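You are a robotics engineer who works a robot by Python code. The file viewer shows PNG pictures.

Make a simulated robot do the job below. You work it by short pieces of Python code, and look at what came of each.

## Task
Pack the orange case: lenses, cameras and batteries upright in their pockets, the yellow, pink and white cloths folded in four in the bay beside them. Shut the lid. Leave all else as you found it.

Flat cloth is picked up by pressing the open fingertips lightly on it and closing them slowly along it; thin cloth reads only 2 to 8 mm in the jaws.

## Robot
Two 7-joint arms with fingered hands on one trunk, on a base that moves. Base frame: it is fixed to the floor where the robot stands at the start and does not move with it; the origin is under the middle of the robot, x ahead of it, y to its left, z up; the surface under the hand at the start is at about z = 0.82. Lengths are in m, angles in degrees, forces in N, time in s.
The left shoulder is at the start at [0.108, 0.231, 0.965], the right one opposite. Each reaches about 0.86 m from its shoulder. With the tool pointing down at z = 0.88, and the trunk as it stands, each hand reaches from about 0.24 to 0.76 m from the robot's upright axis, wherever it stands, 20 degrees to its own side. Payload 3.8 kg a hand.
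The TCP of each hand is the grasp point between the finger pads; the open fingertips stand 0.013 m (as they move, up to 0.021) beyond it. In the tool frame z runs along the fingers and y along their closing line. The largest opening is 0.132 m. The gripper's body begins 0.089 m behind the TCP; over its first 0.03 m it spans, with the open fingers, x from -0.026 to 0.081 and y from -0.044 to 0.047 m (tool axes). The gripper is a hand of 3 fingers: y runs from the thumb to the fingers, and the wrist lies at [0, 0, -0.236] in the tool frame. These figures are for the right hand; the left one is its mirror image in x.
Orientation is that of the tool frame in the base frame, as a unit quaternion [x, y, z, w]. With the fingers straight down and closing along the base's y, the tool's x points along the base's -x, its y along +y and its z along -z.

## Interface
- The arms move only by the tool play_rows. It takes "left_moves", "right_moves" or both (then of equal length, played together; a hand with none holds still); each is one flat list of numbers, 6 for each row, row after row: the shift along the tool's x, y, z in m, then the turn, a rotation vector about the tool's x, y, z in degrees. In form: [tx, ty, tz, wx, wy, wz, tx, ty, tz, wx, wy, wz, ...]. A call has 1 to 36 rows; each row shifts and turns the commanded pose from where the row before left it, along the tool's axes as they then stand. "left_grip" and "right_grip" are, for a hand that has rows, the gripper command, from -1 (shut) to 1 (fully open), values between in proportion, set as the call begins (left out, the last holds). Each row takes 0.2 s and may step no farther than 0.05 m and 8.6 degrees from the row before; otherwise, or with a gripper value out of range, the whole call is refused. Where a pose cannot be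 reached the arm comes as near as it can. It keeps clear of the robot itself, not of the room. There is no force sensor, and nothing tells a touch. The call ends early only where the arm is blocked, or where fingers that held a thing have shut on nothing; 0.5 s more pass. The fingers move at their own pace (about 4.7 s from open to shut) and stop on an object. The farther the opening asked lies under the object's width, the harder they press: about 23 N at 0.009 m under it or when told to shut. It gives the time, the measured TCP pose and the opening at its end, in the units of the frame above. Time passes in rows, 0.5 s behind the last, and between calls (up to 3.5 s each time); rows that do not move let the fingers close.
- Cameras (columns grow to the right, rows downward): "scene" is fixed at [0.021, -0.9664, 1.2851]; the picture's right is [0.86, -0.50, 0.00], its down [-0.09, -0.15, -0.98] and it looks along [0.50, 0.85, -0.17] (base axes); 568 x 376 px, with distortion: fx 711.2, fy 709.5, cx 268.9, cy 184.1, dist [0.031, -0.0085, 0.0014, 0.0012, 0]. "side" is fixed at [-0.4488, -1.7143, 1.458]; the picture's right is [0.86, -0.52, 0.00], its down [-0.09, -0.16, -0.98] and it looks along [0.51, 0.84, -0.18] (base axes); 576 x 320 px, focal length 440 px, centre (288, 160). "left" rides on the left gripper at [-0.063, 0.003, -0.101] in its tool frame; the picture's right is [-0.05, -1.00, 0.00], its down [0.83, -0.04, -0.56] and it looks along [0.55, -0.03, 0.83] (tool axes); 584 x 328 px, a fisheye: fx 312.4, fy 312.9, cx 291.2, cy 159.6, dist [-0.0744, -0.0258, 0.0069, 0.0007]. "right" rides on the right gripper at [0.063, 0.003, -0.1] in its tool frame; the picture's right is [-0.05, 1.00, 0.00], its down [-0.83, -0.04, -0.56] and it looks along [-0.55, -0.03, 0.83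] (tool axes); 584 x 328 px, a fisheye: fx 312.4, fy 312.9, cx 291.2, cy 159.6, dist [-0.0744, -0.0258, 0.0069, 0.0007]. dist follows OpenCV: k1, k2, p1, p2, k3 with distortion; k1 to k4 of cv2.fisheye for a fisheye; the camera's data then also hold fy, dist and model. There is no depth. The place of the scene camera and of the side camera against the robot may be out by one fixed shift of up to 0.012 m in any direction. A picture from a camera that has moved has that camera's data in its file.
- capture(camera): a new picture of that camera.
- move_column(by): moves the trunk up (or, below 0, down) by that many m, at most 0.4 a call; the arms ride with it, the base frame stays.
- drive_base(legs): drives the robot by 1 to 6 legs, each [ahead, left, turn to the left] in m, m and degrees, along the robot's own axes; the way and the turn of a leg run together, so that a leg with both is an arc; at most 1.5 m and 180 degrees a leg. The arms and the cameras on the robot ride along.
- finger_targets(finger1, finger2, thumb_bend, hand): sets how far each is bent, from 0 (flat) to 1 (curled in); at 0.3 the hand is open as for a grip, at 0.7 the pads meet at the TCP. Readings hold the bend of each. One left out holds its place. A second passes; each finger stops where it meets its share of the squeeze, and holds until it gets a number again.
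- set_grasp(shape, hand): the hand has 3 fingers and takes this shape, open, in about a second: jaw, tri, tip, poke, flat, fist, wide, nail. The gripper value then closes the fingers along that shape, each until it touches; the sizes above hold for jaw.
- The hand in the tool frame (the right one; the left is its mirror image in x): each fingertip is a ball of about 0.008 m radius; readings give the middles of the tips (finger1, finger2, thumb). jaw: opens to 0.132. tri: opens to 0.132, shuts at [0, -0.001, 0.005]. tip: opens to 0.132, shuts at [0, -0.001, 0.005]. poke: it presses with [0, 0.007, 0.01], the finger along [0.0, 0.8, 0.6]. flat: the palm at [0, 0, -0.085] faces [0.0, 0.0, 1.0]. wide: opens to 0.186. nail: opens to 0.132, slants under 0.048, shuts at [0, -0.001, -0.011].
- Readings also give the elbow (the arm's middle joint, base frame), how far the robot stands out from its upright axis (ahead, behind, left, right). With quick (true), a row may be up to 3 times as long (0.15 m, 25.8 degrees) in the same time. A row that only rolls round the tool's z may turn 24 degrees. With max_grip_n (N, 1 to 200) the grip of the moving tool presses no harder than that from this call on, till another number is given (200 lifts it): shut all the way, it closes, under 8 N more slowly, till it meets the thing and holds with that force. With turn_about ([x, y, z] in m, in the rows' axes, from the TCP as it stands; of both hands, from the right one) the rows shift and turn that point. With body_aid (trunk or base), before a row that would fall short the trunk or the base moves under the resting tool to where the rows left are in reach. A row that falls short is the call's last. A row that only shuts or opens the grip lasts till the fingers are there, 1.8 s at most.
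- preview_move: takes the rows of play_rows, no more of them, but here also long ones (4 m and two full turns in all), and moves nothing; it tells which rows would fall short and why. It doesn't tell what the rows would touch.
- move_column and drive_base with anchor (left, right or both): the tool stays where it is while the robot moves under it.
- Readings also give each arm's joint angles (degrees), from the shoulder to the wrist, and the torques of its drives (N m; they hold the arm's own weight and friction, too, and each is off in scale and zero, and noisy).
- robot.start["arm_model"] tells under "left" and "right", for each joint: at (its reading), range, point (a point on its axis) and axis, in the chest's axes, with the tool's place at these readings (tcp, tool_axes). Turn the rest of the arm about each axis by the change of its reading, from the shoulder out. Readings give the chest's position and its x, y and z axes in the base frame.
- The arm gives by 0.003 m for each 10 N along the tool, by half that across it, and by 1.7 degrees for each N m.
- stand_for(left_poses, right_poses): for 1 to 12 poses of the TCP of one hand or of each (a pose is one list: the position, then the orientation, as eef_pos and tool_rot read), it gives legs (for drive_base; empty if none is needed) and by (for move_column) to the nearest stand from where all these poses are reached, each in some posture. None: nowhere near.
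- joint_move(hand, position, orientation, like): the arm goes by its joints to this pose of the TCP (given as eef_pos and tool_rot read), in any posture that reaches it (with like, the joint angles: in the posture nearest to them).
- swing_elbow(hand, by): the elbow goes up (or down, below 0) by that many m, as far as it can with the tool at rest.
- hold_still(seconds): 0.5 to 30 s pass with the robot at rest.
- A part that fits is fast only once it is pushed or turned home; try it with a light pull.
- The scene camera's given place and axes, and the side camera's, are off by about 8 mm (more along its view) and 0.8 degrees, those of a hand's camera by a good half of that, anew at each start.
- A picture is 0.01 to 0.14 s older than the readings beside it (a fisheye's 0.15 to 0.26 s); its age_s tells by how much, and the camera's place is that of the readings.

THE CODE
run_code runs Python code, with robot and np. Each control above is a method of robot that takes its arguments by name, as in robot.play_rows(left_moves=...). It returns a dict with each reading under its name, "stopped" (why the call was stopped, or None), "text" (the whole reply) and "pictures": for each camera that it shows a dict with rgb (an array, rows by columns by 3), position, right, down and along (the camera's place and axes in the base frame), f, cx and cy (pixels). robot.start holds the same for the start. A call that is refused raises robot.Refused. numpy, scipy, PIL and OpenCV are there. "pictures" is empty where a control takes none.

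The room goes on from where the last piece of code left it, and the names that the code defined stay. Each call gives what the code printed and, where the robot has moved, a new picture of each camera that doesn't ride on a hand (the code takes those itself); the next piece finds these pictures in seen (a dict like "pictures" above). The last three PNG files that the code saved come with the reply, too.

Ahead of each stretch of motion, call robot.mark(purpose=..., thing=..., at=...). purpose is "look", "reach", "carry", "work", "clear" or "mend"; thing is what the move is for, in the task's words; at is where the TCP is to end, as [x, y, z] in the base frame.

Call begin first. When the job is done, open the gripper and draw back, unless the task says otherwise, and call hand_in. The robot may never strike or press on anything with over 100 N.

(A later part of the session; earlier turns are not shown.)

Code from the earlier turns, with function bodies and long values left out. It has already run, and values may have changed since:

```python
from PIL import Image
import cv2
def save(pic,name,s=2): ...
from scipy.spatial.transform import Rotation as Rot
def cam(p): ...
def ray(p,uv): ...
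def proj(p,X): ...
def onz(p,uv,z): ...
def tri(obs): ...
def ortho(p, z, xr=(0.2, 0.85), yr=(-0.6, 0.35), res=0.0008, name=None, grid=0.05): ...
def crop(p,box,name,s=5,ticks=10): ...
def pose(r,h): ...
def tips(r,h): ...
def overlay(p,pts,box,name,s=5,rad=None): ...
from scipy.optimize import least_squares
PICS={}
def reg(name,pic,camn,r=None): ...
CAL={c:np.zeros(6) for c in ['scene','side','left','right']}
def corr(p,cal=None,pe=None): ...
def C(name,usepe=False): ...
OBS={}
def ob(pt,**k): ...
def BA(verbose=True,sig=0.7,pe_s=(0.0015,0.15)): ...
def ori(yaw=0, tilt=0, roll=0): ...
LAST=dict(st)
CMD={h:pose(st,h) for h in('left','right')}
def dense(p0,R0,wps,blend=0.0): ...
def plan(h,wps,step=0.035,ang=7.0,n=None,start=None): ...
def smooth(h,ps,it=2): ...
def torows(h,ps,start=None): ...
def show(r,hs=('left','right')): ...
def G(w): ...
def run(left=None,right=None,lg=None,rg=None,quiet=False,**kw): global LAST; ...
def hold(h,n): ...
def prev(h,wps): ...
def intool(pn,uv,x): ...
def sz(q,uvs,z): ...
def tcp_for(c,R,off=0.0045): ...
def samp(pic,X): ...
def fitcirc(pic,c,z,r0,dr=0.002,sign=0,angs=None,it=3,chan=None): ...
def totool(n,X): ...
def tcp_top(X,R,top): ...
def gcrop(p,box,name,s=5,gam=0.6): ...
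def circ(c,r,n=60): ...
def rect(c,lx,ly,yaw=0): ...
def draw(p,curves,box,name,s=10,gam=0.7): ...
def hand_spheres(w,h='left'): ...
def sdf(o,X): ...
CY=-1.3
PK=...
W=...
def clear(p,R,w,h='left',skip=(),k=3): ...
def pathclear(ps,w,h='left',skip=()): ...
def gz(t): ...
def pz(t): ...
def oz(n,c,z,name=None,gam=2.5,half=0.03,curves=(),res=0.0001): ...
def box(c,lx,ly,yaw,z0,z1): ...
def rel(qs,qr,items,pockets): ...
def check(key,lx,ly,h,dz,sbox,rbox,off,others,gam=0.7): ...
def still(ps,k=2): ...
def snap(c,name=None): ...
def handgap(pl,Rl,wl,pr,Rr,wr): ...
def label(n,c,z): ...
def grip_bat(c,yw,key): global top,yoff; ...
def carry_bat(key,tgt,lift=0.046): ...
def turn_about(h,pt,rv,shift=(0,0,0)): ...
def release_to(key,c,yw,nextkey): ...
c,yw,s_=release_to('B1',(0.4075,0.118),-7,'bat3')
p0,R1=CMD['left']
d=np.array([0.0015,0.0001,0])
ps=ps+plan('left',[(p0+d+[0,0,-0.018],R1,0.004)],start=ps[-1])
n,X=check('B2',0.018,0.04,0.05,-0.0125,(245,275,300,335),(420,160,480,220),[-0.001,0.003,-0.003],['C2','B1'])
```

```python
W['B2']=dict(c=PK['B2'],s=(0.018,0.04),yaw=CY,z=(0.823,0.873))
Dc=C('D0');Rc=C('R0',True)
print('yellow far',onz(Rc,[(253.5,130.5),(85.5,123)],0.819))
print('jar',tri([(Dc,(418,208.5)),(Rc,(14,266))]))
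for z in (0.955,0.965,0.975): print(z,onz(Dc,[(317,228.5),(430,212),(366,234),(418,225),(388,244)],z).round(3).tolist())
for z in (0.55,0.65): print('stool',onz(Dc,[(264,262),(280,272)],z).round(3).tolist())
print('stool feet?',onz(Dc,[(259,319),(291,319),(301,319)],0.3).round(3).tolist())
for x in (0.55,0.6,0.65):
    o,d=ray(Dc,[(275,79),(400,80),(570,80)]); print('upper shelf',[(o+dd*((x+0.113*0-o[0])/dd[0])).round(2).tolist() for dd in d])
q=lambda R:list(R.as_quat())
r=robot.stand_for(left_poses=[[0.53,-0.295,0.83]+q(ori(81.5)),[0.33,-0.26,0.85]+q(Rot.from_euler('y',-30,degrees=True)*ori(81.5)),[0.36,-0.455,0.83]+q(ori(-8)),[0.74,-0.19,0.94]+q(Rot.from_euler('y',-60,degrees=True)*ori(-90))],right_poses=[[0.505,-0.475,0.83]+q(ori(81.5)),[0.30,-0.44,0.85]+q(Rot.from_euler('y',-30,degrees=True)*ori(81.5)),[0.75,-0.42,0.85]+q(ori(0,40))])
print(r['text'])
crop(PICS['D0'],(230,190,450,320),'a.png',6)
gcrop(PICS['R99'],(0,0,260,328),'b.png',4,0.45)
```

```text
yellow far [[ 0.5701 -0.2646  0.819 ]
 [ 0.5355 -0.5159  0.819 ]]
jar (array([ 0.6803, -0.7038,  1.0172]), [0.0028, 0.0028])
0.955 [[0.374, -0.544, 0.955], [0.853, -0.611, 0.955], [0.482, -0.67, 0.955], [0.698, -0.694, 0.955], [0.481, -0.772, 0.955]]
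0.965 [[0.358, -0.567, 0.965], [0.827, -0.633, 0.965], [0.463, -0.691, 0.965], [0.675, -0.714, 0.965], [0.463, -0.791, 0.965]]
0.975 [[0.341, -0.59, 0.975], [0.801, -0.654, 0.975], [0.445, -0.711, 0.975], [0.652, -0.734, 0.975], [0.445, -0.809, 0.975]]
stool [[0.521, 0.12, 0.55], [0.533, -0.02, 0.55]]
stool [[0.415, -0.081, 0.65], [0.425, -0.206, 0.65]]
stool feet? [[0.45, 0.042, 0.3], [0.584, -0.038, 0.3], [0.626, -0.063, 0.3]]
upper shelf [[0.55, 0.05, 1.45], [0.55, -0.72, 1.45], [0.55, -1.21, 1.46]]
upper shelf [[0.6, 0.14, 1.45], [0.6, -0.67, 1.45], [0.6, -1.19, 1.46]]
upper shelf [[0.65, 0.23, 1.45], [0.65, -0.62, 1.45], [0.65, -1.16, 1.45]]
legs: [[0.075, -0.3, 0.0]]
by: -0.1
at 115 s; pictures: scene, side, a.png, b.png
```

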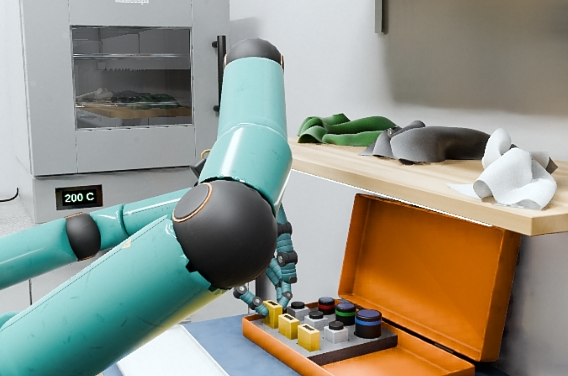

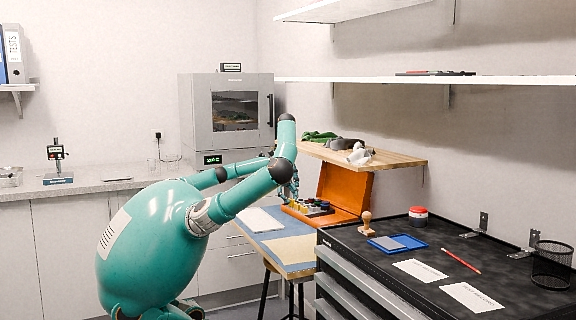

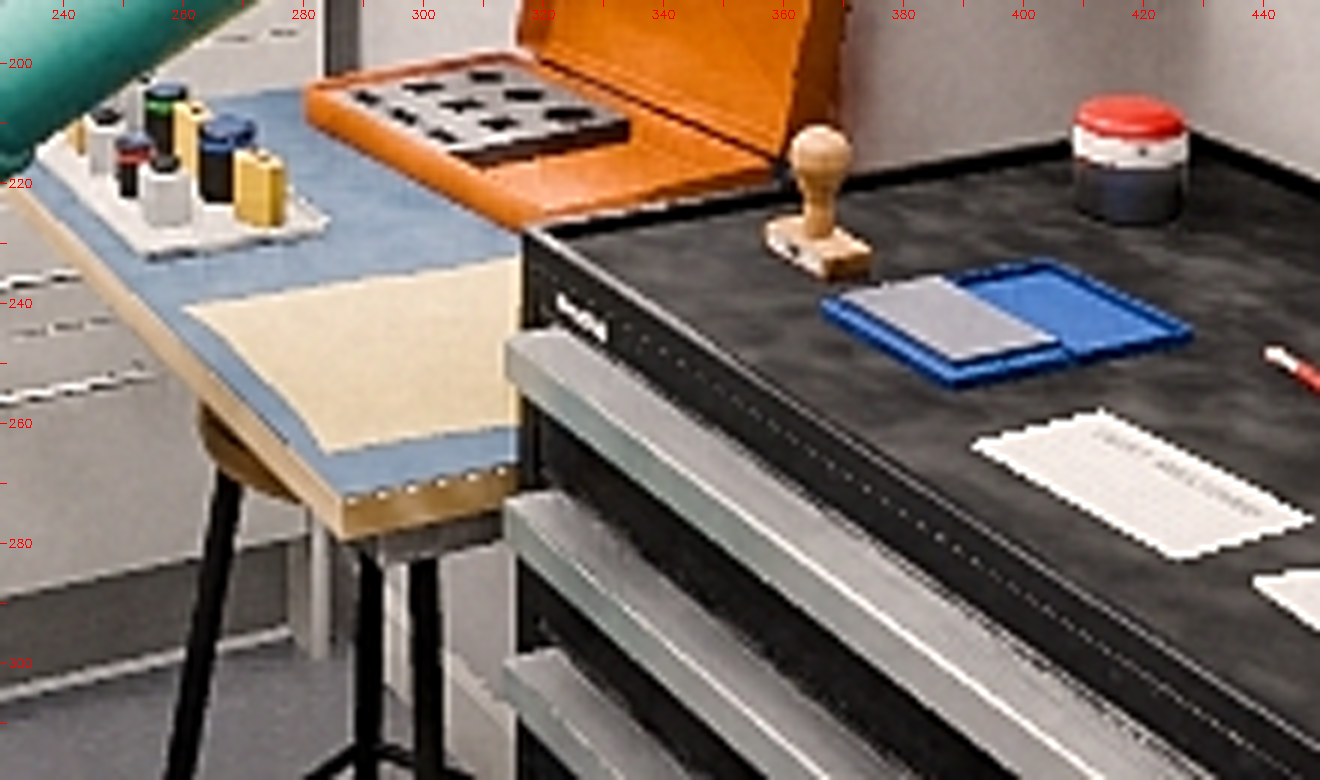

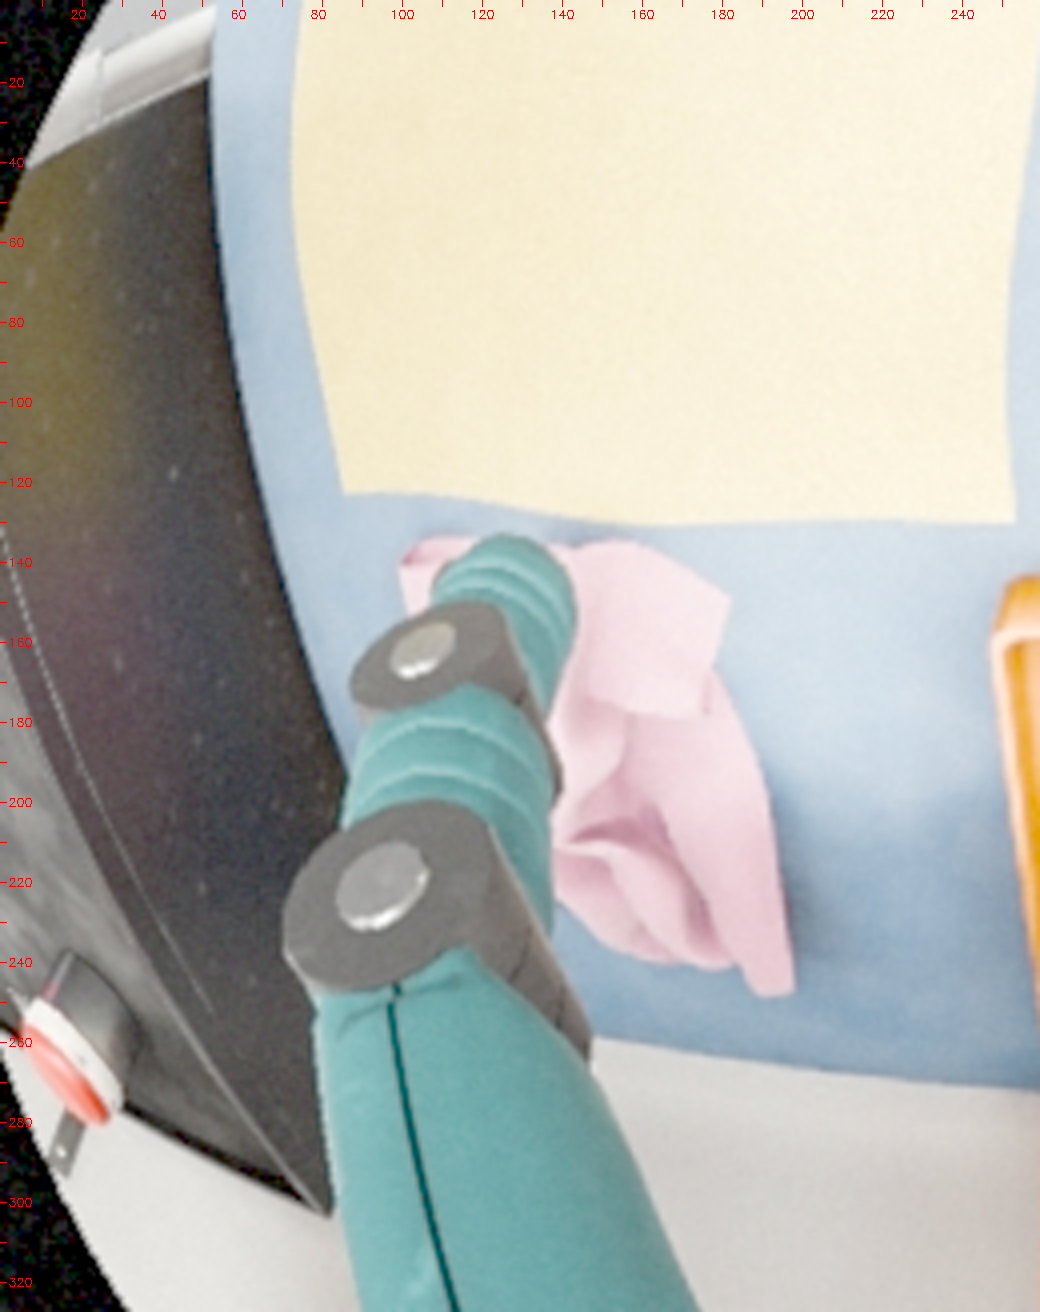

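```python
AM=robot.start['arm_model']
W['chest']=dict(c=(0.553,-0.93),s=(0.47,0.68),yaw=-7.5,z=(0.1,0.963))
W['stamp']=dict(c=(0.47,-0.68),r=0.03,z=(0.96,1.04)); W['upper']=dict(c=(0.72,-0.5),s=(0.34,1.6),yaw=-6.5,z=(1.43,1.47))
W['tray']=dict(c=(0.42,0.012),s=(0.14,0.32),yaw=-6.5,z=(0.818,0.83))
def fk(h,q):
    m=AM[h]; Rm=np.eye(3);t=np.zeros(3);pts=[];ax=[]
    for i in range(7):
        a=np.array(m['axis'][i]);p=np.array(m['point'][i])
        pts.append(Rm@p+t);ax.append(Rm@a)
        Q=Rot.from_rotvec(a/np.linalg.norm(a)*np.radians(q[i]-m['at'][i])).as_matrix()
        t=t+Rm@(p-Q@p);Rm=Rm@Q
    return Rm@np.array(m['tcp'])+t,Rm@np.array(m['tool_axes']).T,np.array(pts),np.array(ax)
def chest_of(base=None,r=None):
    r=r or LAST; cp=np.array(r['chest position']);CA=np.array(r['chest axes']).T
    if base is not None:
        b0=r['robot x, y, heading']; Q=Rot.from_euler('z',base[2]-b0[2],degrees=True).as_matrix()
        cp=Q@(cp-[b0[0],b0[1],0])+[base[0],base[1],0];CA=Q@CA
    return cp,CA
p_,R_m,pt_,_=fk('left',LAST['left_joint angles']);cp,CA=chest_of()
print(CA@p_+cp,LAST['left_eef_pos'],CA@pt_[3]+cp,LAST['left_elbow'])
def ik(h,P,R,base=None,q0=None,elbz=None):
    cp,CA=chest_of(base); Pt=CA.T@(np.array(P)-cp);Rt=CA.T@R.as_matrix(); rg=np.array(AM[h]['range'])
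    q0=np.clip(np.array(LAST[h+'_joint angles'] if q0 is None else q0,float),rg[:,0]+1,rg[:,1]-1)
    def f(q):
        p,Rm,pt,_=fk(h,q); e=[(p-Pt)*1000,np.degrees(Rot.from_matrix(Rm@Rt.T).as_rotvec())*3,(q-q0)*0.004]
        if elbz: e.append([((CA@pt[3]+cp)[2]-elbz)*20])
        return np.concatenate(e)
    s=least_squares(f,q0,bounds=(rg[:,0],rg[:,1]),max_nfev=60); q=s.x
    return q.round(0),round(float(np.linalg.norm(s.fun[:6])),1),(CA@fk(h,q)[2][3]+cp).round(3)
def tiltY(t,R,yaw=0):
    Z=Rot.from_euler('z',yaw,degrees=True); return Z*Rot.from_euler('y',-t,degrees=True)*Z.inv()*R
tests=[('left',[0.53,-0.30,0.83],ori(81.5)),('left',[0.43,-0.285,0.93],tiltY(10,ori(81.5))),('left',[0.33,-0.27,0.85],tiltY(30,ori(81.5))),('left',[0.36,-0.455,0.83],ori(-8)),('left',[0.74,-0.19,0.94],tiltY(60,ori(-90))),('left',[0.74,-0.19,0.94],tiltY(60,ori(90))),
('right',[0.505,-0.47,0.83],ori(81.5)),('right',[0.405,-0.455,0.93],tiltY(10,ori(81.5))),('right',[0.305,-0.44,0.85],tiltY(30,ori(81.5))),('right',[0.75,-0.42,0.85],ori(0,40)),('right',[0.6,-0.45,1.17],ori(0,45)),('right',[0.425,-0.47,0.98],ori(81.5))]
for base in [(0,-0.28,-7),(0.02,-0.33,-7)]:
    print(base)
    for h,P,R in tests: print(h,P,*ik(h,P,R,base,q0=[135,45,-75,100,-90,90,30] if h=='left' else [135,45,-75,100,100,-90,30]))
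```

```text
[0.6348 0.0571 0.8673] [0.6349, 0.0572, 0.8676] [0.3997 0.3827 0.9644] [0.4, 0.3831, 0.964]
(0, -0.28, -7)
left [0.53, -0.3, 0.83] [134.  51. -77.  93. -76.  95.  71.] 0.0 [ 0.449 -0.014  1.035]
left [0.43, -0.285, 0.93] [151.  57. -74. 113. -67.  97.  90.] 0.0 [0.412 0.01  1.116]
left [0.33, -0.27, 0.85] [137.  37. -60. 144. -82. 115. 135.] 4.8 [ 0.449 -0.091  1.044]
left [0.36, -0.455, 0.83] [139.  23. -70.  95. -77.  96.  12.] 0.0 [ 0.436 -0.168  1.031]
left [0.74, -0.19, 0.94] [ 152.   68. -107.  104. -127.   65.  -92.] 0.0 [0.395 0.071 1.103]
left [0.74, -0.19, 0.94] [ 137.   69.  -86.  104. -131.   73.   81.] 0.0 [0.411 0.082 1.054]
right [0.505, -0.47, 0.83] [ 125.   62.  -67.  101.  101. -100. -110.] 0.0 [ 0.34  -0.713  1.008]
right [0.405, -0.455, 0.93] [ 130.   66.  -49.  121.  110. -110.  -89.] 0.0 [ 0.321 -0.725  1.041]
right [0.305, -0.44, 0.85] [ 127.   52.  -46.  144.  107. -115.  -56.] 48.7 [ 0.366 -0.668  1.013]
right [0.75, -0.42, 0.85] [131.  46. -80.  74.  68. -68. -35.] 0.0 [ 0.384 -0.628  1.012]
right [0.6, -0.45, 1.17] [ 156.   55.  -59.   78.   78. -102.  -42.] 0.0 [ 0.318 -0.647  1.144]
right [0.425, -0.47, 0.98] [ 140.   65.  -58.  103.  118. -115. -100.] 0.0 [ 0.316 -0.712  1.078]
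(0.02, -0.33, -7)
left [0.53, -0.3, 0.83] [134.  60. -77. 104. -74.  94.  72.] 0.0 [ 0.455 -0.012  1.039]
left [0.43, -0.285, 0.93] [151.  66. -73. 122. -64.  97.  90.] 0.0 [0.413 0.009 1.116]
left [0.33, -0.27, 0.85] [139.  40. -58. 144. -70. 115. 136.] 34.4 [ 0.467 -0.126  1.056]
left [0.36, -0.455, 0.83] [138.  31. -69. 108. -74.  94.  18.] 0.0 [ 0.466 -0.177  1.035]
left [0.74, -0.19, 0.94] [ 149.   78. -102.  112. -129.   66.  -95.] 0.0 [0.392 0.071 1.086]
left [0.74, -0.19, 0.94] [ 136.   79.  -84.  112. -131.   72.   79.] 0.0 [0.403 0.078 1.05 ]
right [0.505, -0.47, 0.83] [ 127.   56.  -66.  103.  101. -100. -101.] 0.0 [ 0.379 -0.735  1.007]
right [0.405, -0.455, 0.93] [ 133.   57.  -49.  122.  110. -111.  -79.] 0.0 [ 0.371 -0.731  1.047]
right [0.305, -0.44, 0.85] [ 136.   37.  -53.  144.  106. -115.  -39.] 37.7 [ 0.41  -0.627  1.04 ]
right [0.75, -0.42, 0.85] [135.  42. -84.  76.  68. -69. -27.] 0.0 [ 0.409 -0.651  1.026]
right [0.6, -0.45, 1.17] [ 159.   50.  -62.   79.   80. -103.  -36.] 0.0 [ 0.339 -0.67   1.158]
right [0.425, -0.47, 0.98] [ 140.   58.  -54.  104.  119. -115.  -90.] 0.0 [ 0.361 -0.727  1.077]
at 115 s; pictures: none, as the robot has not moved
```

```python
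a=ortho(C('L0'),0.0,xr=(-1.2,0.6),yr=(-2.0,0.6),res=0.003,grid=0.25)
Image.fromarray(a).save('a.png')
base=(-0.08,-0.25,-8)
for h,P,R in tests:
    q,e,el=ik(h,P,R,base,q0=[135,45,-75,100,-90,90,30] if h=='left' else [135,45,-75,100,100,-90,30])
    print(h,P,q,e,el,(sdf(W['chest'],el[None])[0]-0.05).round(3))
```

```text
left [0.53, -0.3, 0.83] [134.  41. -76.  67. -81.  98.  57.] 0.0 [ 0.379 -0.045  1.022] 0.471
left [0.43, -0.285, 0.93] [146.  51. -74.  96. -75. 100.  78.] 0.0 [0.353 0.004 1.095] 0.532
left [0.33, -0.27, 0.85] [143.  48. -74. 135. -92. 101. 116.] 0.0 [ 0.362 -0.012  1.077] 0.512
left [0.36, -0.455, 0.83] [138.  20. -72.  76. -80.  97.  -4.] 0.0 [ 0.354 -0.159  1.023] 0.358
left [0.74, -0.19, 0.94] [ 149.   58. -109.   82. -122.   55.  -99.] 0.0 [0.346 0.039 1.095] 0.566
left [0.74, -0.19, 0.94] [ 129.   58.  -76.   82. -134.   69.   69.] 0.0 [0.368 0.054 1.018] 0.569
right [0.505, -0.47, 0.83] [ 129.   55.  -72.   78.   98. -100. -127.] 0.0 [ 0.275 -0.653  1.013] 0.042
right [0.405, -0.455, 0.93] [ 133.   67.  -59.  106.  103. -106. -107.] 0.0 [ 0.232 -0.698  1.05 ] 0.093
right [0.305, -0.44, 0.85] [ 109.   62.  -35.  144.   88. -115.  -80.] 13.7 [ 0.243 -0.708  0.947] 0.051
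right [0.75, -0.42, 0.85] [134.  31. -85.  35.  83. -58. -60.] 0.0 [ 0.317 -0.519  1.006] 0.027
right [0.6, -0.45, 1.17] [156.  48. -65.  55.  77. -92. -58.] 0.0 [ 0.247 -0.585  1.145] 0.164
right [0.425, -0.47, 0.98] [ 142.   61.  -66.   84.  110. -115. -118.] 0.0 [ 0.243 -0.666  1.082] 0.11
at 115 s; pictures: a.png
```

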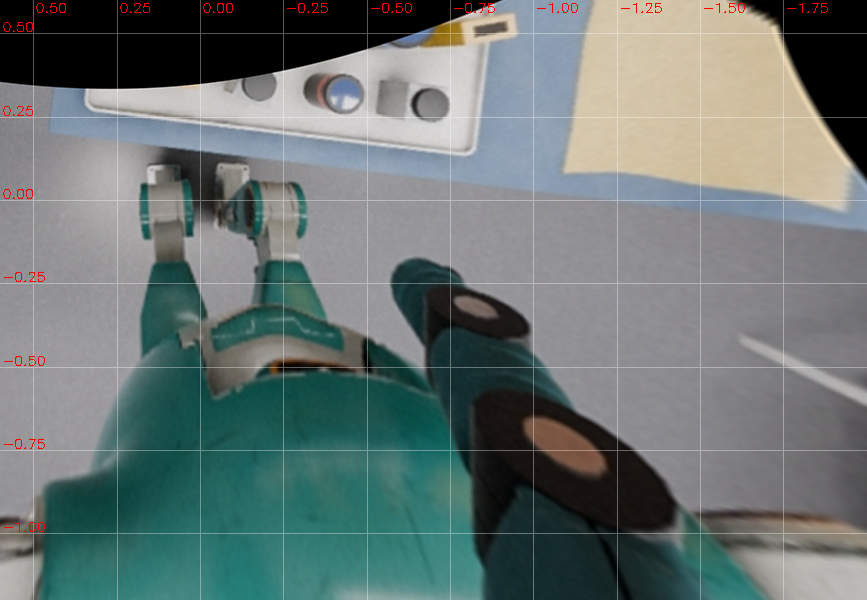

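```python
p0,R1=CMD['left']
robot.mark(purpose='clear',thing='battery',at=list(p0+[-0.03,0.025,0.037]))
r=run(left=still(plan('left',[(p0+[-0.0005,0,-0.001],R1)]),1),lg=G(0.026),quiet=True); print(r['left_grip_width'])
pl=smooth('left',plan('left',[(p0+[0,0.018,0.027],R1,0.017),(p0+[-0.03,0.028,0.037],ori(-88,44),0.03),((0.51,0.07,0.93),ori(-55,32),0.04),((0.47,0.055,0.97),ori(15,12),0.04),((0.46,0.05,0.98),ori(89.5,0),0.04)],ang=8.4),1)
pr_=plan('right',[((0.455,-0.145,0.98),ori(89.5,0))],n=len(pl))
print(len(pl),pathclear(pl,0.03,skip=['B2']),pathclear(pr_,0.1,'right'),min(handgap(*a,0.04,*b,0.1) for a,b in zip(pl,pr_)))
pv=robot.preview_move(left_moves=torows('left',pl),right_moves=torows('right',pr_)); print(pv['text'])
if 'every row' in pv['text']:
    robot.mark(purpose='reach',thing='yellow cloth',at=[0.53,-0.30,0.83])
    r=run(left=pl[:3],right=pr_[:3],rg=G(0.04),quiet=True)
    r=run(left=pl[3:],right=pr_[3:],lg=G(0.04))
    s=snap('scene'); crop(PICS[s],(230,270,420,376),'a.png',6)
```

```text
0.0222
27 [('C2', 8.2), ('wallL', 10.1), ('foam', 17.5), ('wallF', 19.0)] [('shelf', 67.1), ('wallF', 132.4), ('tray', 137.0), ('table', 149.0)] 0.07908347740661624
every row is in reach
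left fingertips at the last pose, as now bent (base frame): [[0.441, 0.063, 0.975], [0.441, 0.039, 0.974], [0.483, 0.05, 0.975]]
right fingertips at the last pose, as now bent (base frame): [[0.381, -0.156, 0.974], [0.381, -0.132, 0.974], [0.53, -0.146, 0.975]]
left pos [0.4611 0.0507 0.9805] err mm [1.1 0.7 0.5] deg 0.2 w 0.038 bend [0.58, 0.58, 0.59] elb [0.3612, 0.3221, 1.1459] q [158.5, 54.9, -83.6, 92.9, -55.5, 100.8, 74.2]
right pos [ 0.4554 -0.1443  0.9788] err mm [ 0.4  0.7 -1.2] deg 0.3 w 0.041 bend [0.58, 0.58, 0.57] elb [0.3471, -0.4, 1.1051] q [148.8, 69.1, -71.5, 101.7, 121.1, -108.8, -107.5]
t 122.3 stopped None chest [0.0652, 0.0, 0.9484] base [0.0011, -0.0005, -0.0]
pic S100
at 122 s; pictures: scene, side, a.png
```

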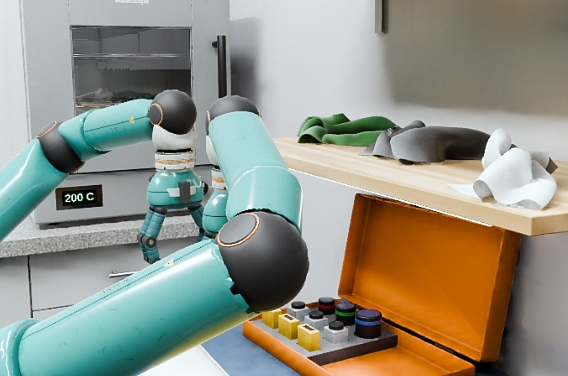

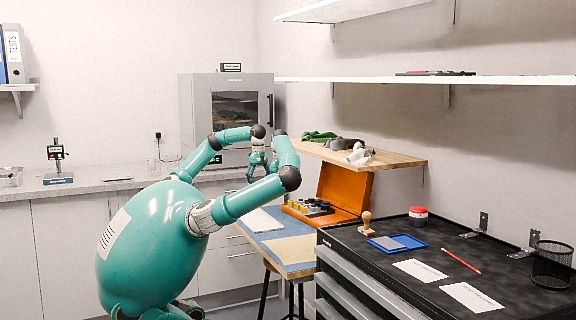

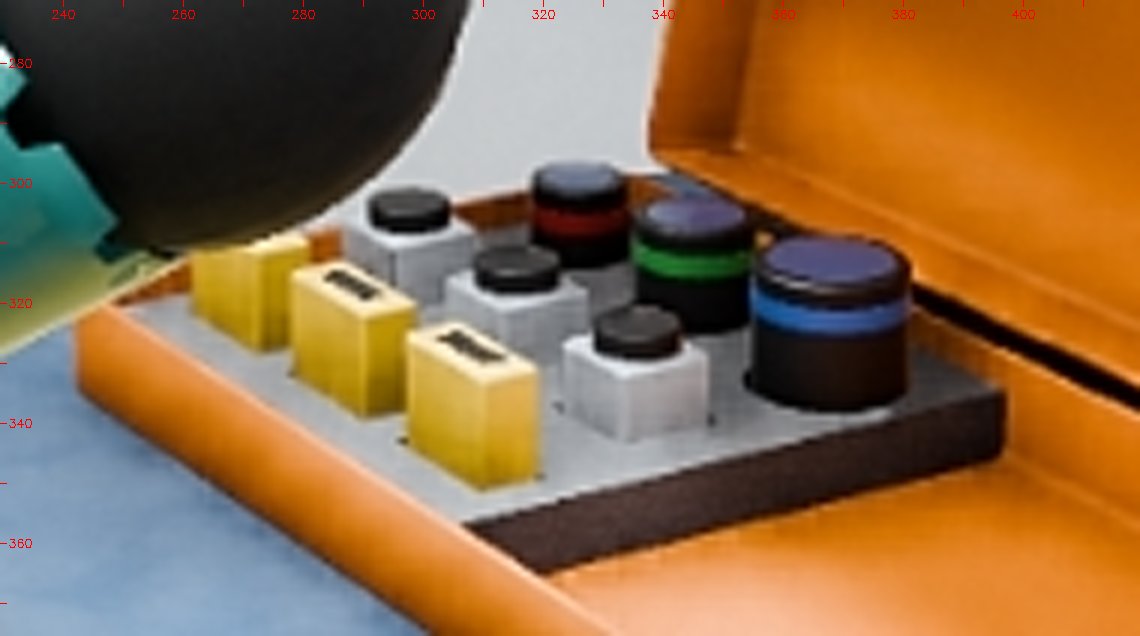

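```python
def sync(r):
    global LAST
    LAST=r
    for h in ('left','right'): CMD[h]=pose(r,h)
r=robot.drive_base(legs=[[-0.0624,-0.255,-8]]); sync(r); show(r)
nl=snap('left');nr=snap('right')
a=ortho(C(nl),0.819,xr=(0.22,0.85),yr=(-0.62,-0.1),res=0.0008)
b=ortho(C(nr),0.819,xr=(0.22,0.85),yr=(-0.62,-0.1),res=0.0008)
Image.fromarray(np.hstack([a,b])).save('a.png')
save(PICS[nl],'b.png',2);save(PICS[nr],'c.png',2)
```

```text
left pos [ 0.3842 -0.263   0.9804] err mm [0. 0. 0.] deg 0.0 w 0.038 bend [0.58, 0.58, 0.59] elb [0.3221, 0.0191, 1.146] q [158.5, 54.9, -83.6, 93.0, -55.5, 100.9, 74.1]
right pos [ 0.3523 -0.4558  0.9791] err mm [0. 0. 0.] deg 0.0 w 0.041 bend [0.58, 0.58, 0.57] elb [0.2099, -0.695, 1.1048] q [148.8, 69.2, -71.5, 101.7, 121.2, -108.8, -107.5]
t 125.2 stopped None chest [-0.0144, -0.2593, 0.9483] base [-0.0767, -0.249, -7.8]
pic L101
pic R102
at 125 s; pictures: scene, side, a.png, b.png, c.png
```

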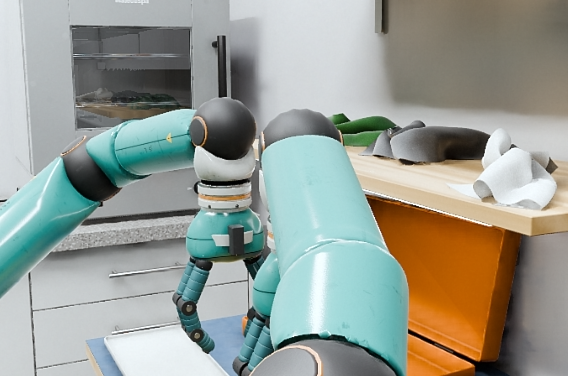

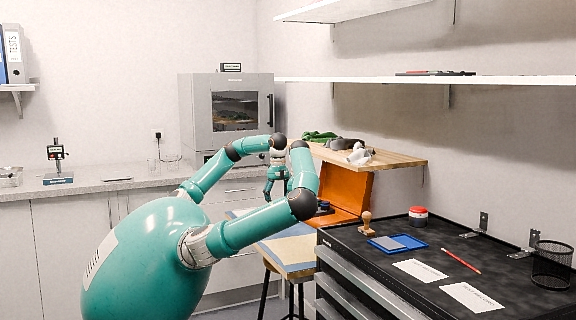

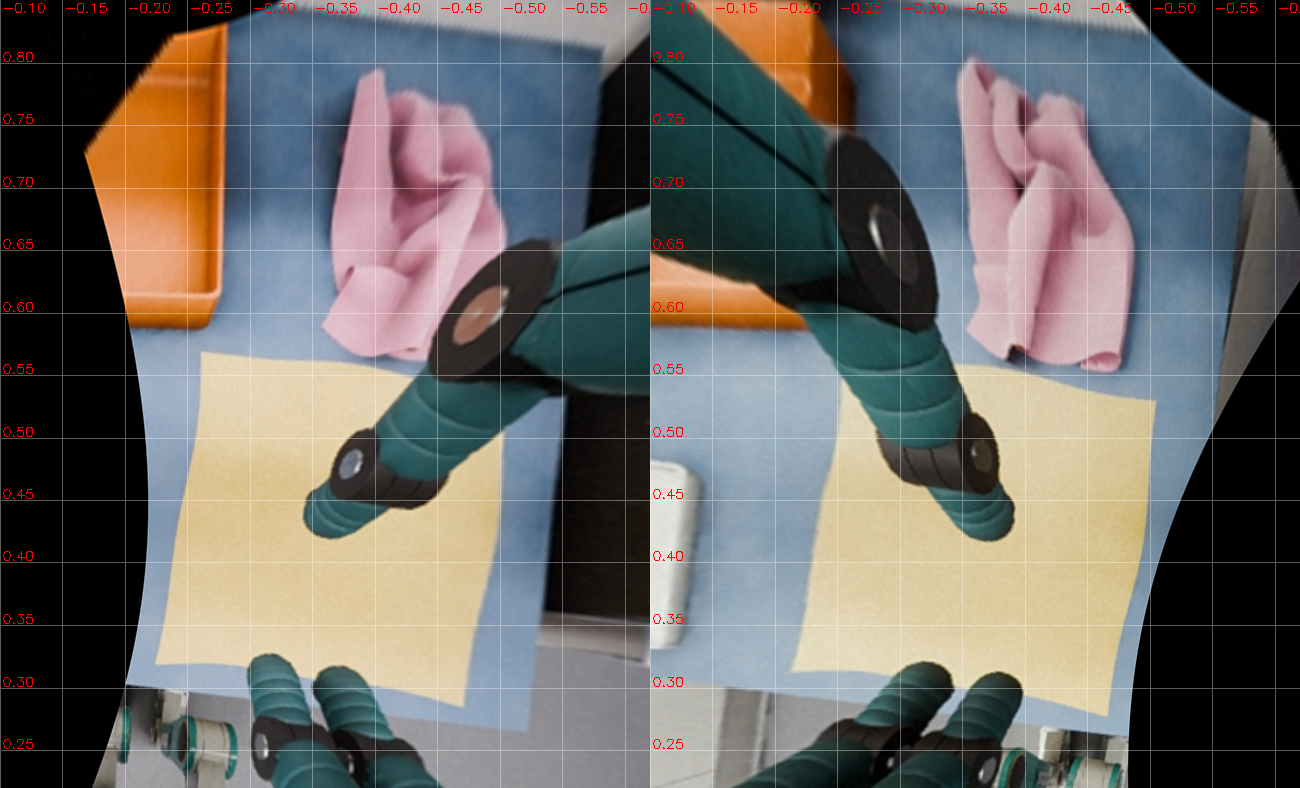

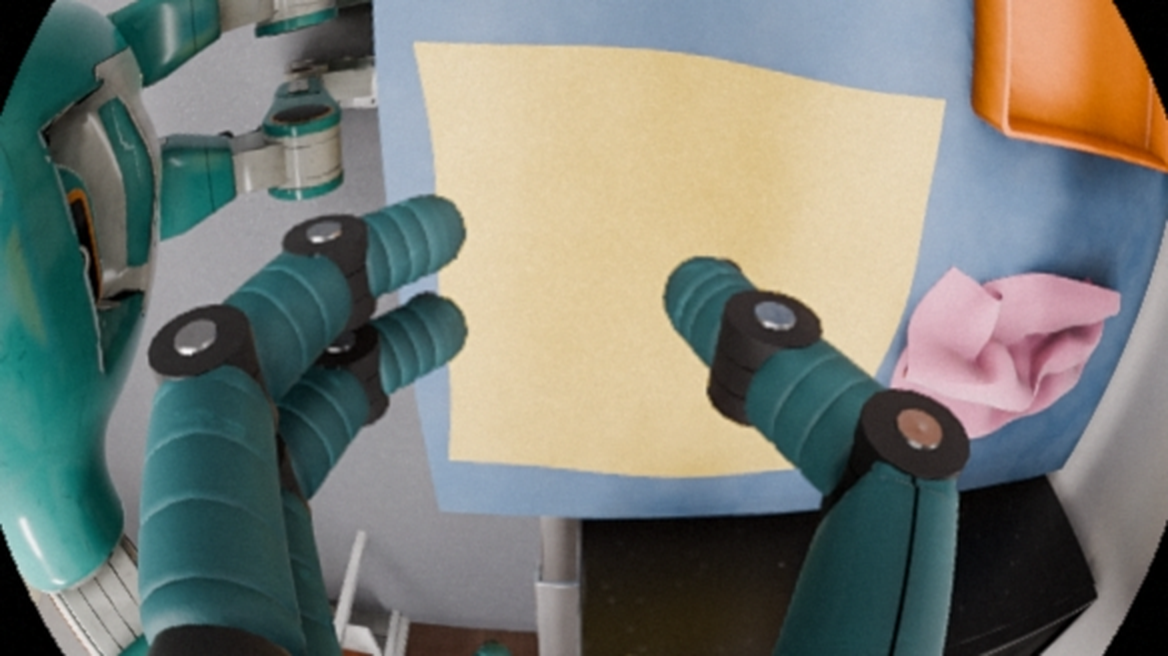

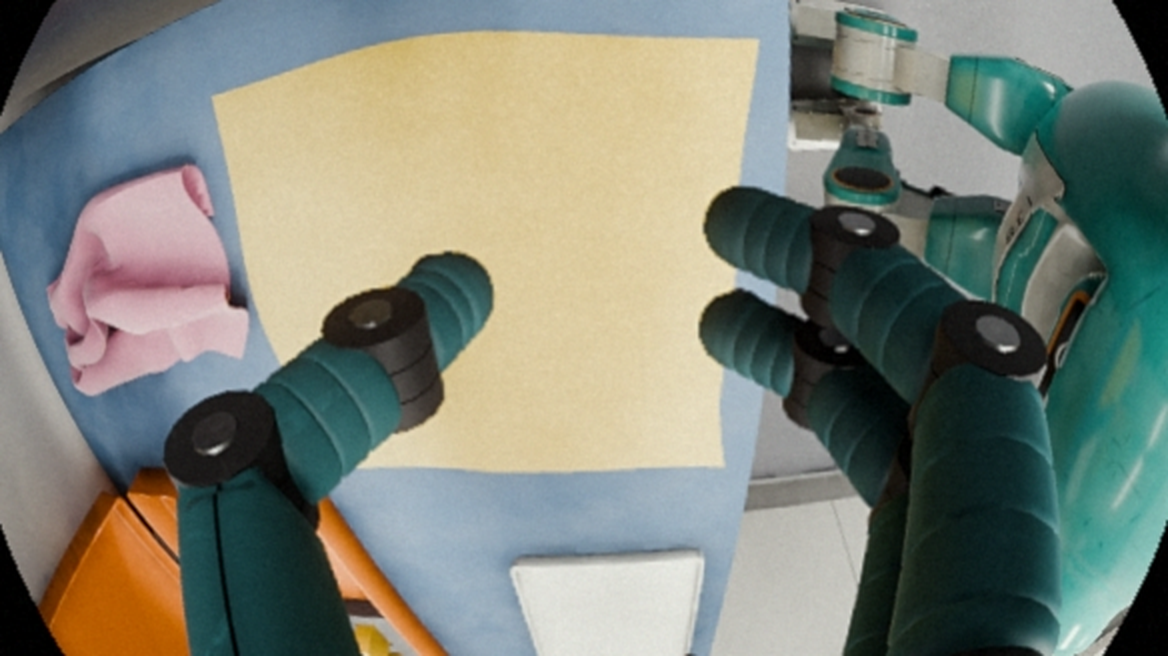

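```python
def subcorner(n,uv,win=4):
    g=PICS[n]['rgb'].astype(np.float32); ch=cv2.GaussianBlur(g[...,0]-g[...,2],(0,0),0.7)
    c=np.array([[uv]],np.float32); cv2.cornerSubPix(ch,c,(win,win),(-1,-1),(3,40,0.01)); return tuple(c[0,0].round(2).tolist())
ob('y0',L101=subcorner('L101',(207,20.5)),R102=subcorner('R102',(362,233)))
ob('y1',L101=subcorner('L101',(224.5,229.5)),R102=subcorner('R102',(379,19.5)))
ob('y2',R102=subcorner('R102',(106,48)),R0=subcorner('R0',(85.5,123)))
ob('y3',L101=subcorner('L101',(472.5,49.5)),R0=subcorner('R0',(253.5,130.5)))
ob('trayFR',R102=(349.5,276));ob('trayBR',R102=(257,281))
ob('tabFR',L101=(219.5,255.5),D0=(287,272.3))
ob('pk0',L101=(476.5,133.5),R102=(121,178.5),R0=(182,149))
ob('chestBL',L101=(548,298),R0=(82,303.5),D0=(430,212))
print({k:OBS[k] for k in ('y0','y1','y2','y3')})
# fingertips of the right hand as seen by its own camera
for nm in ('R102',):
    tp=tips(PICS[nm]['r'],'right'); print(proj(C(nm),tp))
CAL_old={k:v.copy() for k,v in CAL.items()}
XX=BA(pe_s=(0.002,0.15))
overlay(C('R102'),list(tips(LAST,'right')),(180,70,440,230),'a.png',4,0.008)
overlay(C('L101'),list(tips(LAST,'left')),(150,70,410,230),'b.png',4,0.008)
```

```text
{'y0': {'D0': (260.5, 240.5), 'L0': (522.5, 101.5), 'L1': (394, 3.3), 'L101': (206.33999633789062, 20.770000457763672), 'R102': (361.92999267578125, 233.22000122070312)}, 'y1': {'D0': (283.5, 264.5), 'L0': (578, 137), 'L101': (224.25999450683594, 229.50999450683594), 'R102': (378.7699890136719, 19.40999984741211)}, 'y2': {'R102': (105.51000213623047, 47.56999969482422), 'R0': (85.4800033569336, 122.76000213623047)}, 'y3': {'L101': (472.2099914550781, 49.33000183105469), 'R0': (253.11000061035156, 130.27999877929688)}}
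[[369.186   99.0931]
 [368.2096 155.72  ]
 [220.6053 136.4991]]
scene [-5.8 -1.1  6.6] [-0.66 -0.87 -0.68]
side [-3.  -1.3  5.9] [ 0.14 -0.07 -0.09]
left [ 4.2  1.9 -2.9] [ 0.03  0.18 -0.14]
right [-2.6  0.   4.2] [ 0.51  0.14 -0.04]
L0 [-0.6  0.  -0.2] [ 0.04  0.02 -0.14]
L1 [-3.1  0.3  1.9] [-0.07  0.18  0.15]
L101 [-1.  -0.4  0.4] [-0.07 -0.01 -0.12]
R0 [ 3.1  1.7 -1.1] [ 0.09 -0.09 -0.01]
R102 [ 2.9 -2.4 -0.3] [-0.03 -0.11 -0.01]
lf1 [0.3628 0.1983 1.0427] {'S0': 0.1, 'D0': 0.3}
lf2 [0.3401 0.1982 1.0428] {'S0': 0.1, 'D0': 0.3}
lth [0.3514 0.0498 1.0439] {'S0': 0.2, 'D0': 0.3}
lw [0.3523 0.125  1.2844] {'S0': 0.2, 'D0': 0.5}
rth [ 0.4502 -0.2875  1.045 ] {'S0': 0.2, 'D0': 0.1}
rw [ 0.4517 -0.2114  1.2857] {'S0': 0.3, 'D0': 0.8}
re [ 0.2973 -0.4245  1.1419] {'S0': 0.1, 'D0': 0.3}
blue [ 0.4468 -0.052   0.8786] {'S0': 0.2, 'R0': 0.1, 'D0': 0.4, 'L1': 0.2}
bat1 [ 0.4389 -0.1156  0.8729] {'S0': 0.1, 'R0': 0.3, 'L0': 0.2, 'D0': 0.4, 'L1': 0.3}
bat2 [0.4548 0.0111 0.8729] {'S0': 0.2, 'R0': 0.4, 'L1': 0.2}
red [ 0.3917 -0.0131  0.8662] {'S0': 0.3, 'L0': 0.3, 'L1': 0.3}
cam1 [0.3991 0.0501 0.8666] {'R0': 0.2, 'L0': 0.2, 'L1': 0.2}
cam0 [ 0.3833 -0.0762  0.8681] {'S0': 0.1, 'L0': 0.5, 'L1': 0.3}
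pL0 [ 0.7432 -0.0729  0.8439] {'S0': 0.1, 'R0': 0.2, 'D0': 0.3, 'L1': 0.3}
pL1 [ 0.7452 -0.0093  0.8438] {'S0': 0.2, 'R0': 0.2, 'D0': 0.1, 'L1': 0.0}
pC0 [ 0.6857 -0.0632  0.8435] {'S0': 0.2, 'R0': 0.3, 'L1': 0.3}
pC1 [ 0.6871 -0.0054  0.8435] {'S0': 0.1, 'R0': 0.3, 'L1': 0.4}
pB0 [ 0.6299 -0.0649  0.8437] {'S0': 0.0, 'R0': 0.0}
foamBR [ 0.783  -0.1022  0.8425] {'S0': 0.0, 'R0': 0.0}
caseBR [ 0.7785 -0.2731  0.854 ] {'S0': 0.5, 'R0': 0.6}
lidBR [ 0.7881 -0.2742  0.8593] {'S0': 0.5, 'R0': 0.6}
y0 [ 0.3182 -0.2244  0.8215] {'D0': 1.0, 'L0': 0.3, 'L1': 0.5, 'L101': 0.6, 'R102': 1.0}
y1 [ 0.2824 -0.4716  0.8193] {'D0': 0.3, 'L0': 0.7, 'L101': 0.1, 'R102': 0.1}
trayFR [ 0.3383 -0.1385  0.8283] {'D0': 1.1, 'L0': 0.5, 'L1': 0.3, 'R102': 0.7}
trayBR [ 0.4714 -0.1549  0.8288] {'D0': 0.5, 'R0': 0.2, 'L1': 0.1, 'R102': 0.5}
shelfc [ 0.5341 -0.5511  1.1517] {'S0': 0.2, 'D0': 0.8}
caseFL [0.5878 0.074  0.8564] {'S0': 0.1, 'D0': 0.2}
lidTL [0.8137 0.0492 1.0549] {'S0': 0.3, 'D0': 0.8}
pL2 [0.746  0.0501 0.8445] {'L1': 0.1, 'S0': 0.1}
pC2 [0.6888 0.0522 0.8438] {'L1': 0.2, 'S0': 0.2}
y2 [ 0.5319 -0.511   0.8213] {'R102': 0.0, 'R0': 0.0}
y3 [ 0.5703 -0.2642  0.8149] {'L101': 0.5, 'R0': 0.5}
tabFR [ 0.2606 -0.5272  0.8166] {'L101': 0.2, 'D0': 0.4}
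pk0 [ 0.5876 -0.3604  0.8204] {'L101': 0.3, 'R102': 0.1, 'R0': 0.4}
chestBL [ 0.8247 -0.6309  0.9616] {'L101': 0.3, 'R0': 0.2, 'D0': 0.2}
at 125 s; pictures: a.png, b.png
```

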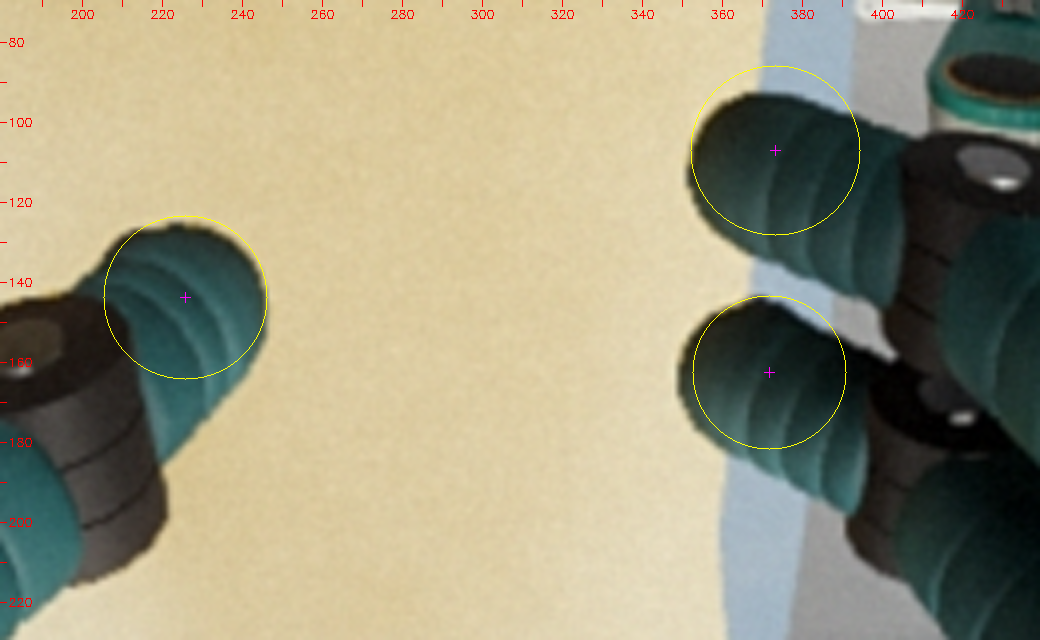

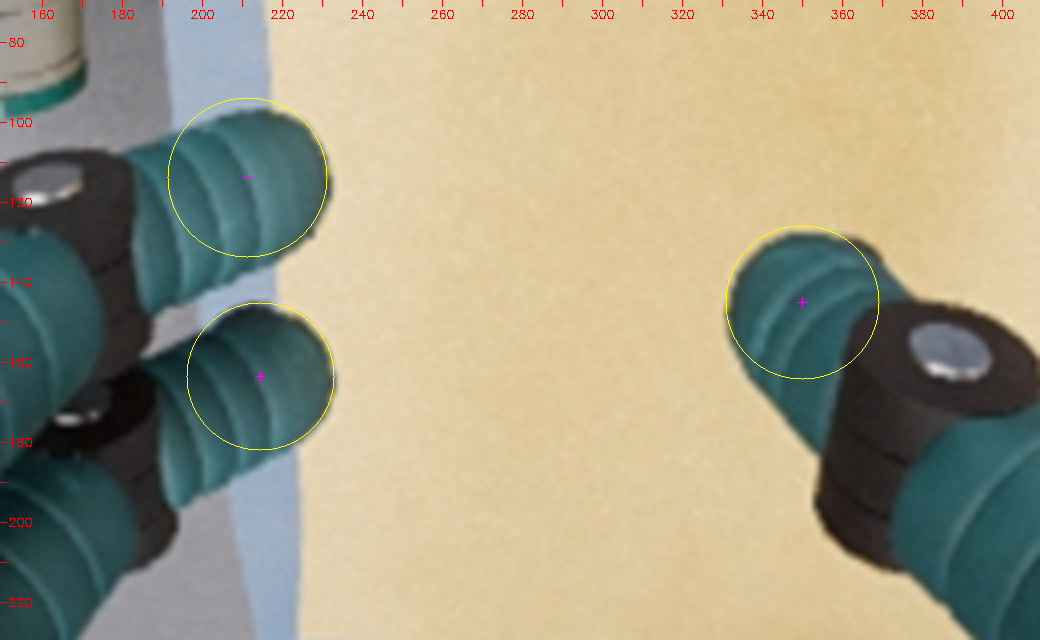

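```python
for k in ('blue','green','red','C0','C1','C2','B0','B1','B2'): W.pop(k,None)
W['items']=dict(c=(0.695,-0.01),s=(0.15,0.165),yaw=CY,z=(0.84,0.879))
def armclear(h,r=None):
    r=r or LAST; cp,CA=chest_of(r=r); _,_,pt,_=fk(h,r[h+'_joint angles']); P=pt@CA.T+cp
    X=np.concatenate([np.linspace(P[1],P[3],10),np.linspace(P[3],P[5],10)])
    d={n:float((sdf(W[n],X)-np.r_[np.full(11,0.052),np.full(9,0.042)]).min()) for n in ('chest','shelf','stamp','upper','table')}
    return {n:round(v,3) for n,v in d.items() if v<0.1}
RY=ori(81.7)
PL=np.array([0.526,-0.291,0]);PR=np.array([0.5016,-0.465,0])
pl=smooth('left',plan('left',[(PL+[-0.04,0.006,0.865],RY),(PL+[-0.004,0,0.845],RY,0.02),(PL+[0,0,0.836],RY,0.006)]),1)
pr_=smooth('right',plan('right',[(PR+[-0.04,0.006,0.865],RY),(PR+[-0.004,0,0.845],RY,0.02),(PR+[0,0,0.836],RY,0.006)]),1)
print(len(pl),len(pr_),pathclear(pl,0.04,skip=['table']),pathclear(pr_,0.04,'right',skip=['table']))
pv=robot.preview_move(left_moves=torows('left',still(pl,max(0,len(pr_)-len(pl)))),right_moves=torows('right',still(pr_,max(0,len(pl)-len(pr_))))); print(pv['text'])
if 'every row' in pv['text']:
    r=run(left=still(pl,1),right=still(pr_,1))
    print(armclear('left'),armclear('right'),r['left_joint torques'],r['right_joint torques'])
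    nl=snap('left');nr=snap('right')
    Image.fromarray(np.vstack([cv2.resize(PICS[k]['rgb'].astype(np.uint8),None,fx=2,fy=2,interpolation=cv2.INTER_CUBIC) for k in (nl,nr)])).save('a.png')
```

```text
10 10 [('wallF', 19.8), ('wallR', 22.1), ('shelf', 24.9), ('tray', 110.5)] [('chest', 22.0), ('shelf', 28.1), ('stamp', 95.2), ('wallF', 174.5)]
every row is in reach
left fingertips at the last pose, as now bent (base frame): [[0.5, -0.275, 0.83], [0.497, -0.299, 0.831], [0.555, -0.295, 0.831]]
right fingertips at the last pose, as now bent (base frame): [[0.472, -0.473, 0.831], [0.476, -0.449, 0.831], [0.53, -0.469, 0.832]]
left pos [ 0.5261 -0.2911  0.8358] err mm [ 0.1 -0.1 -0.2] deg 0.1 w 0.038 bend [0.58, 0.58, 0.59] elb [0.3711, -0.036, 1.0582] q [141.3, 43.7, -89.5, 70.5, -70.2, 90.7, 55.7]
right pos [ 0.5016 -0.4657  0.8358] err mm [ 0.  -0.7 -0.2] deg 0.1 w 0.041 bend [0.58, 0.58, 0.57] elb [0.2729, -0.6551, 1.031] q [132.9, 56.7, -78.3, 79.4, 102.3, -96.6, -126.5]
t 127.6 stopped None chest [-0.0147, -0.2602, 0.9484] base [-0.0767, -0.2493, -7.8]
{'shelf': 0.026} {'chest': 0.04, 'shelf': 0.029, 'stamp': 0.073} [25.07, 3.46, 6.36, -2.37, 0.11, 0.03, -0.04] [16.49, 3.04, 6.38, -0.58, -0.12, 0.08, -0.04]
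pic L103
pic R104
at 128 s; pictures: scene, side, a.png
```

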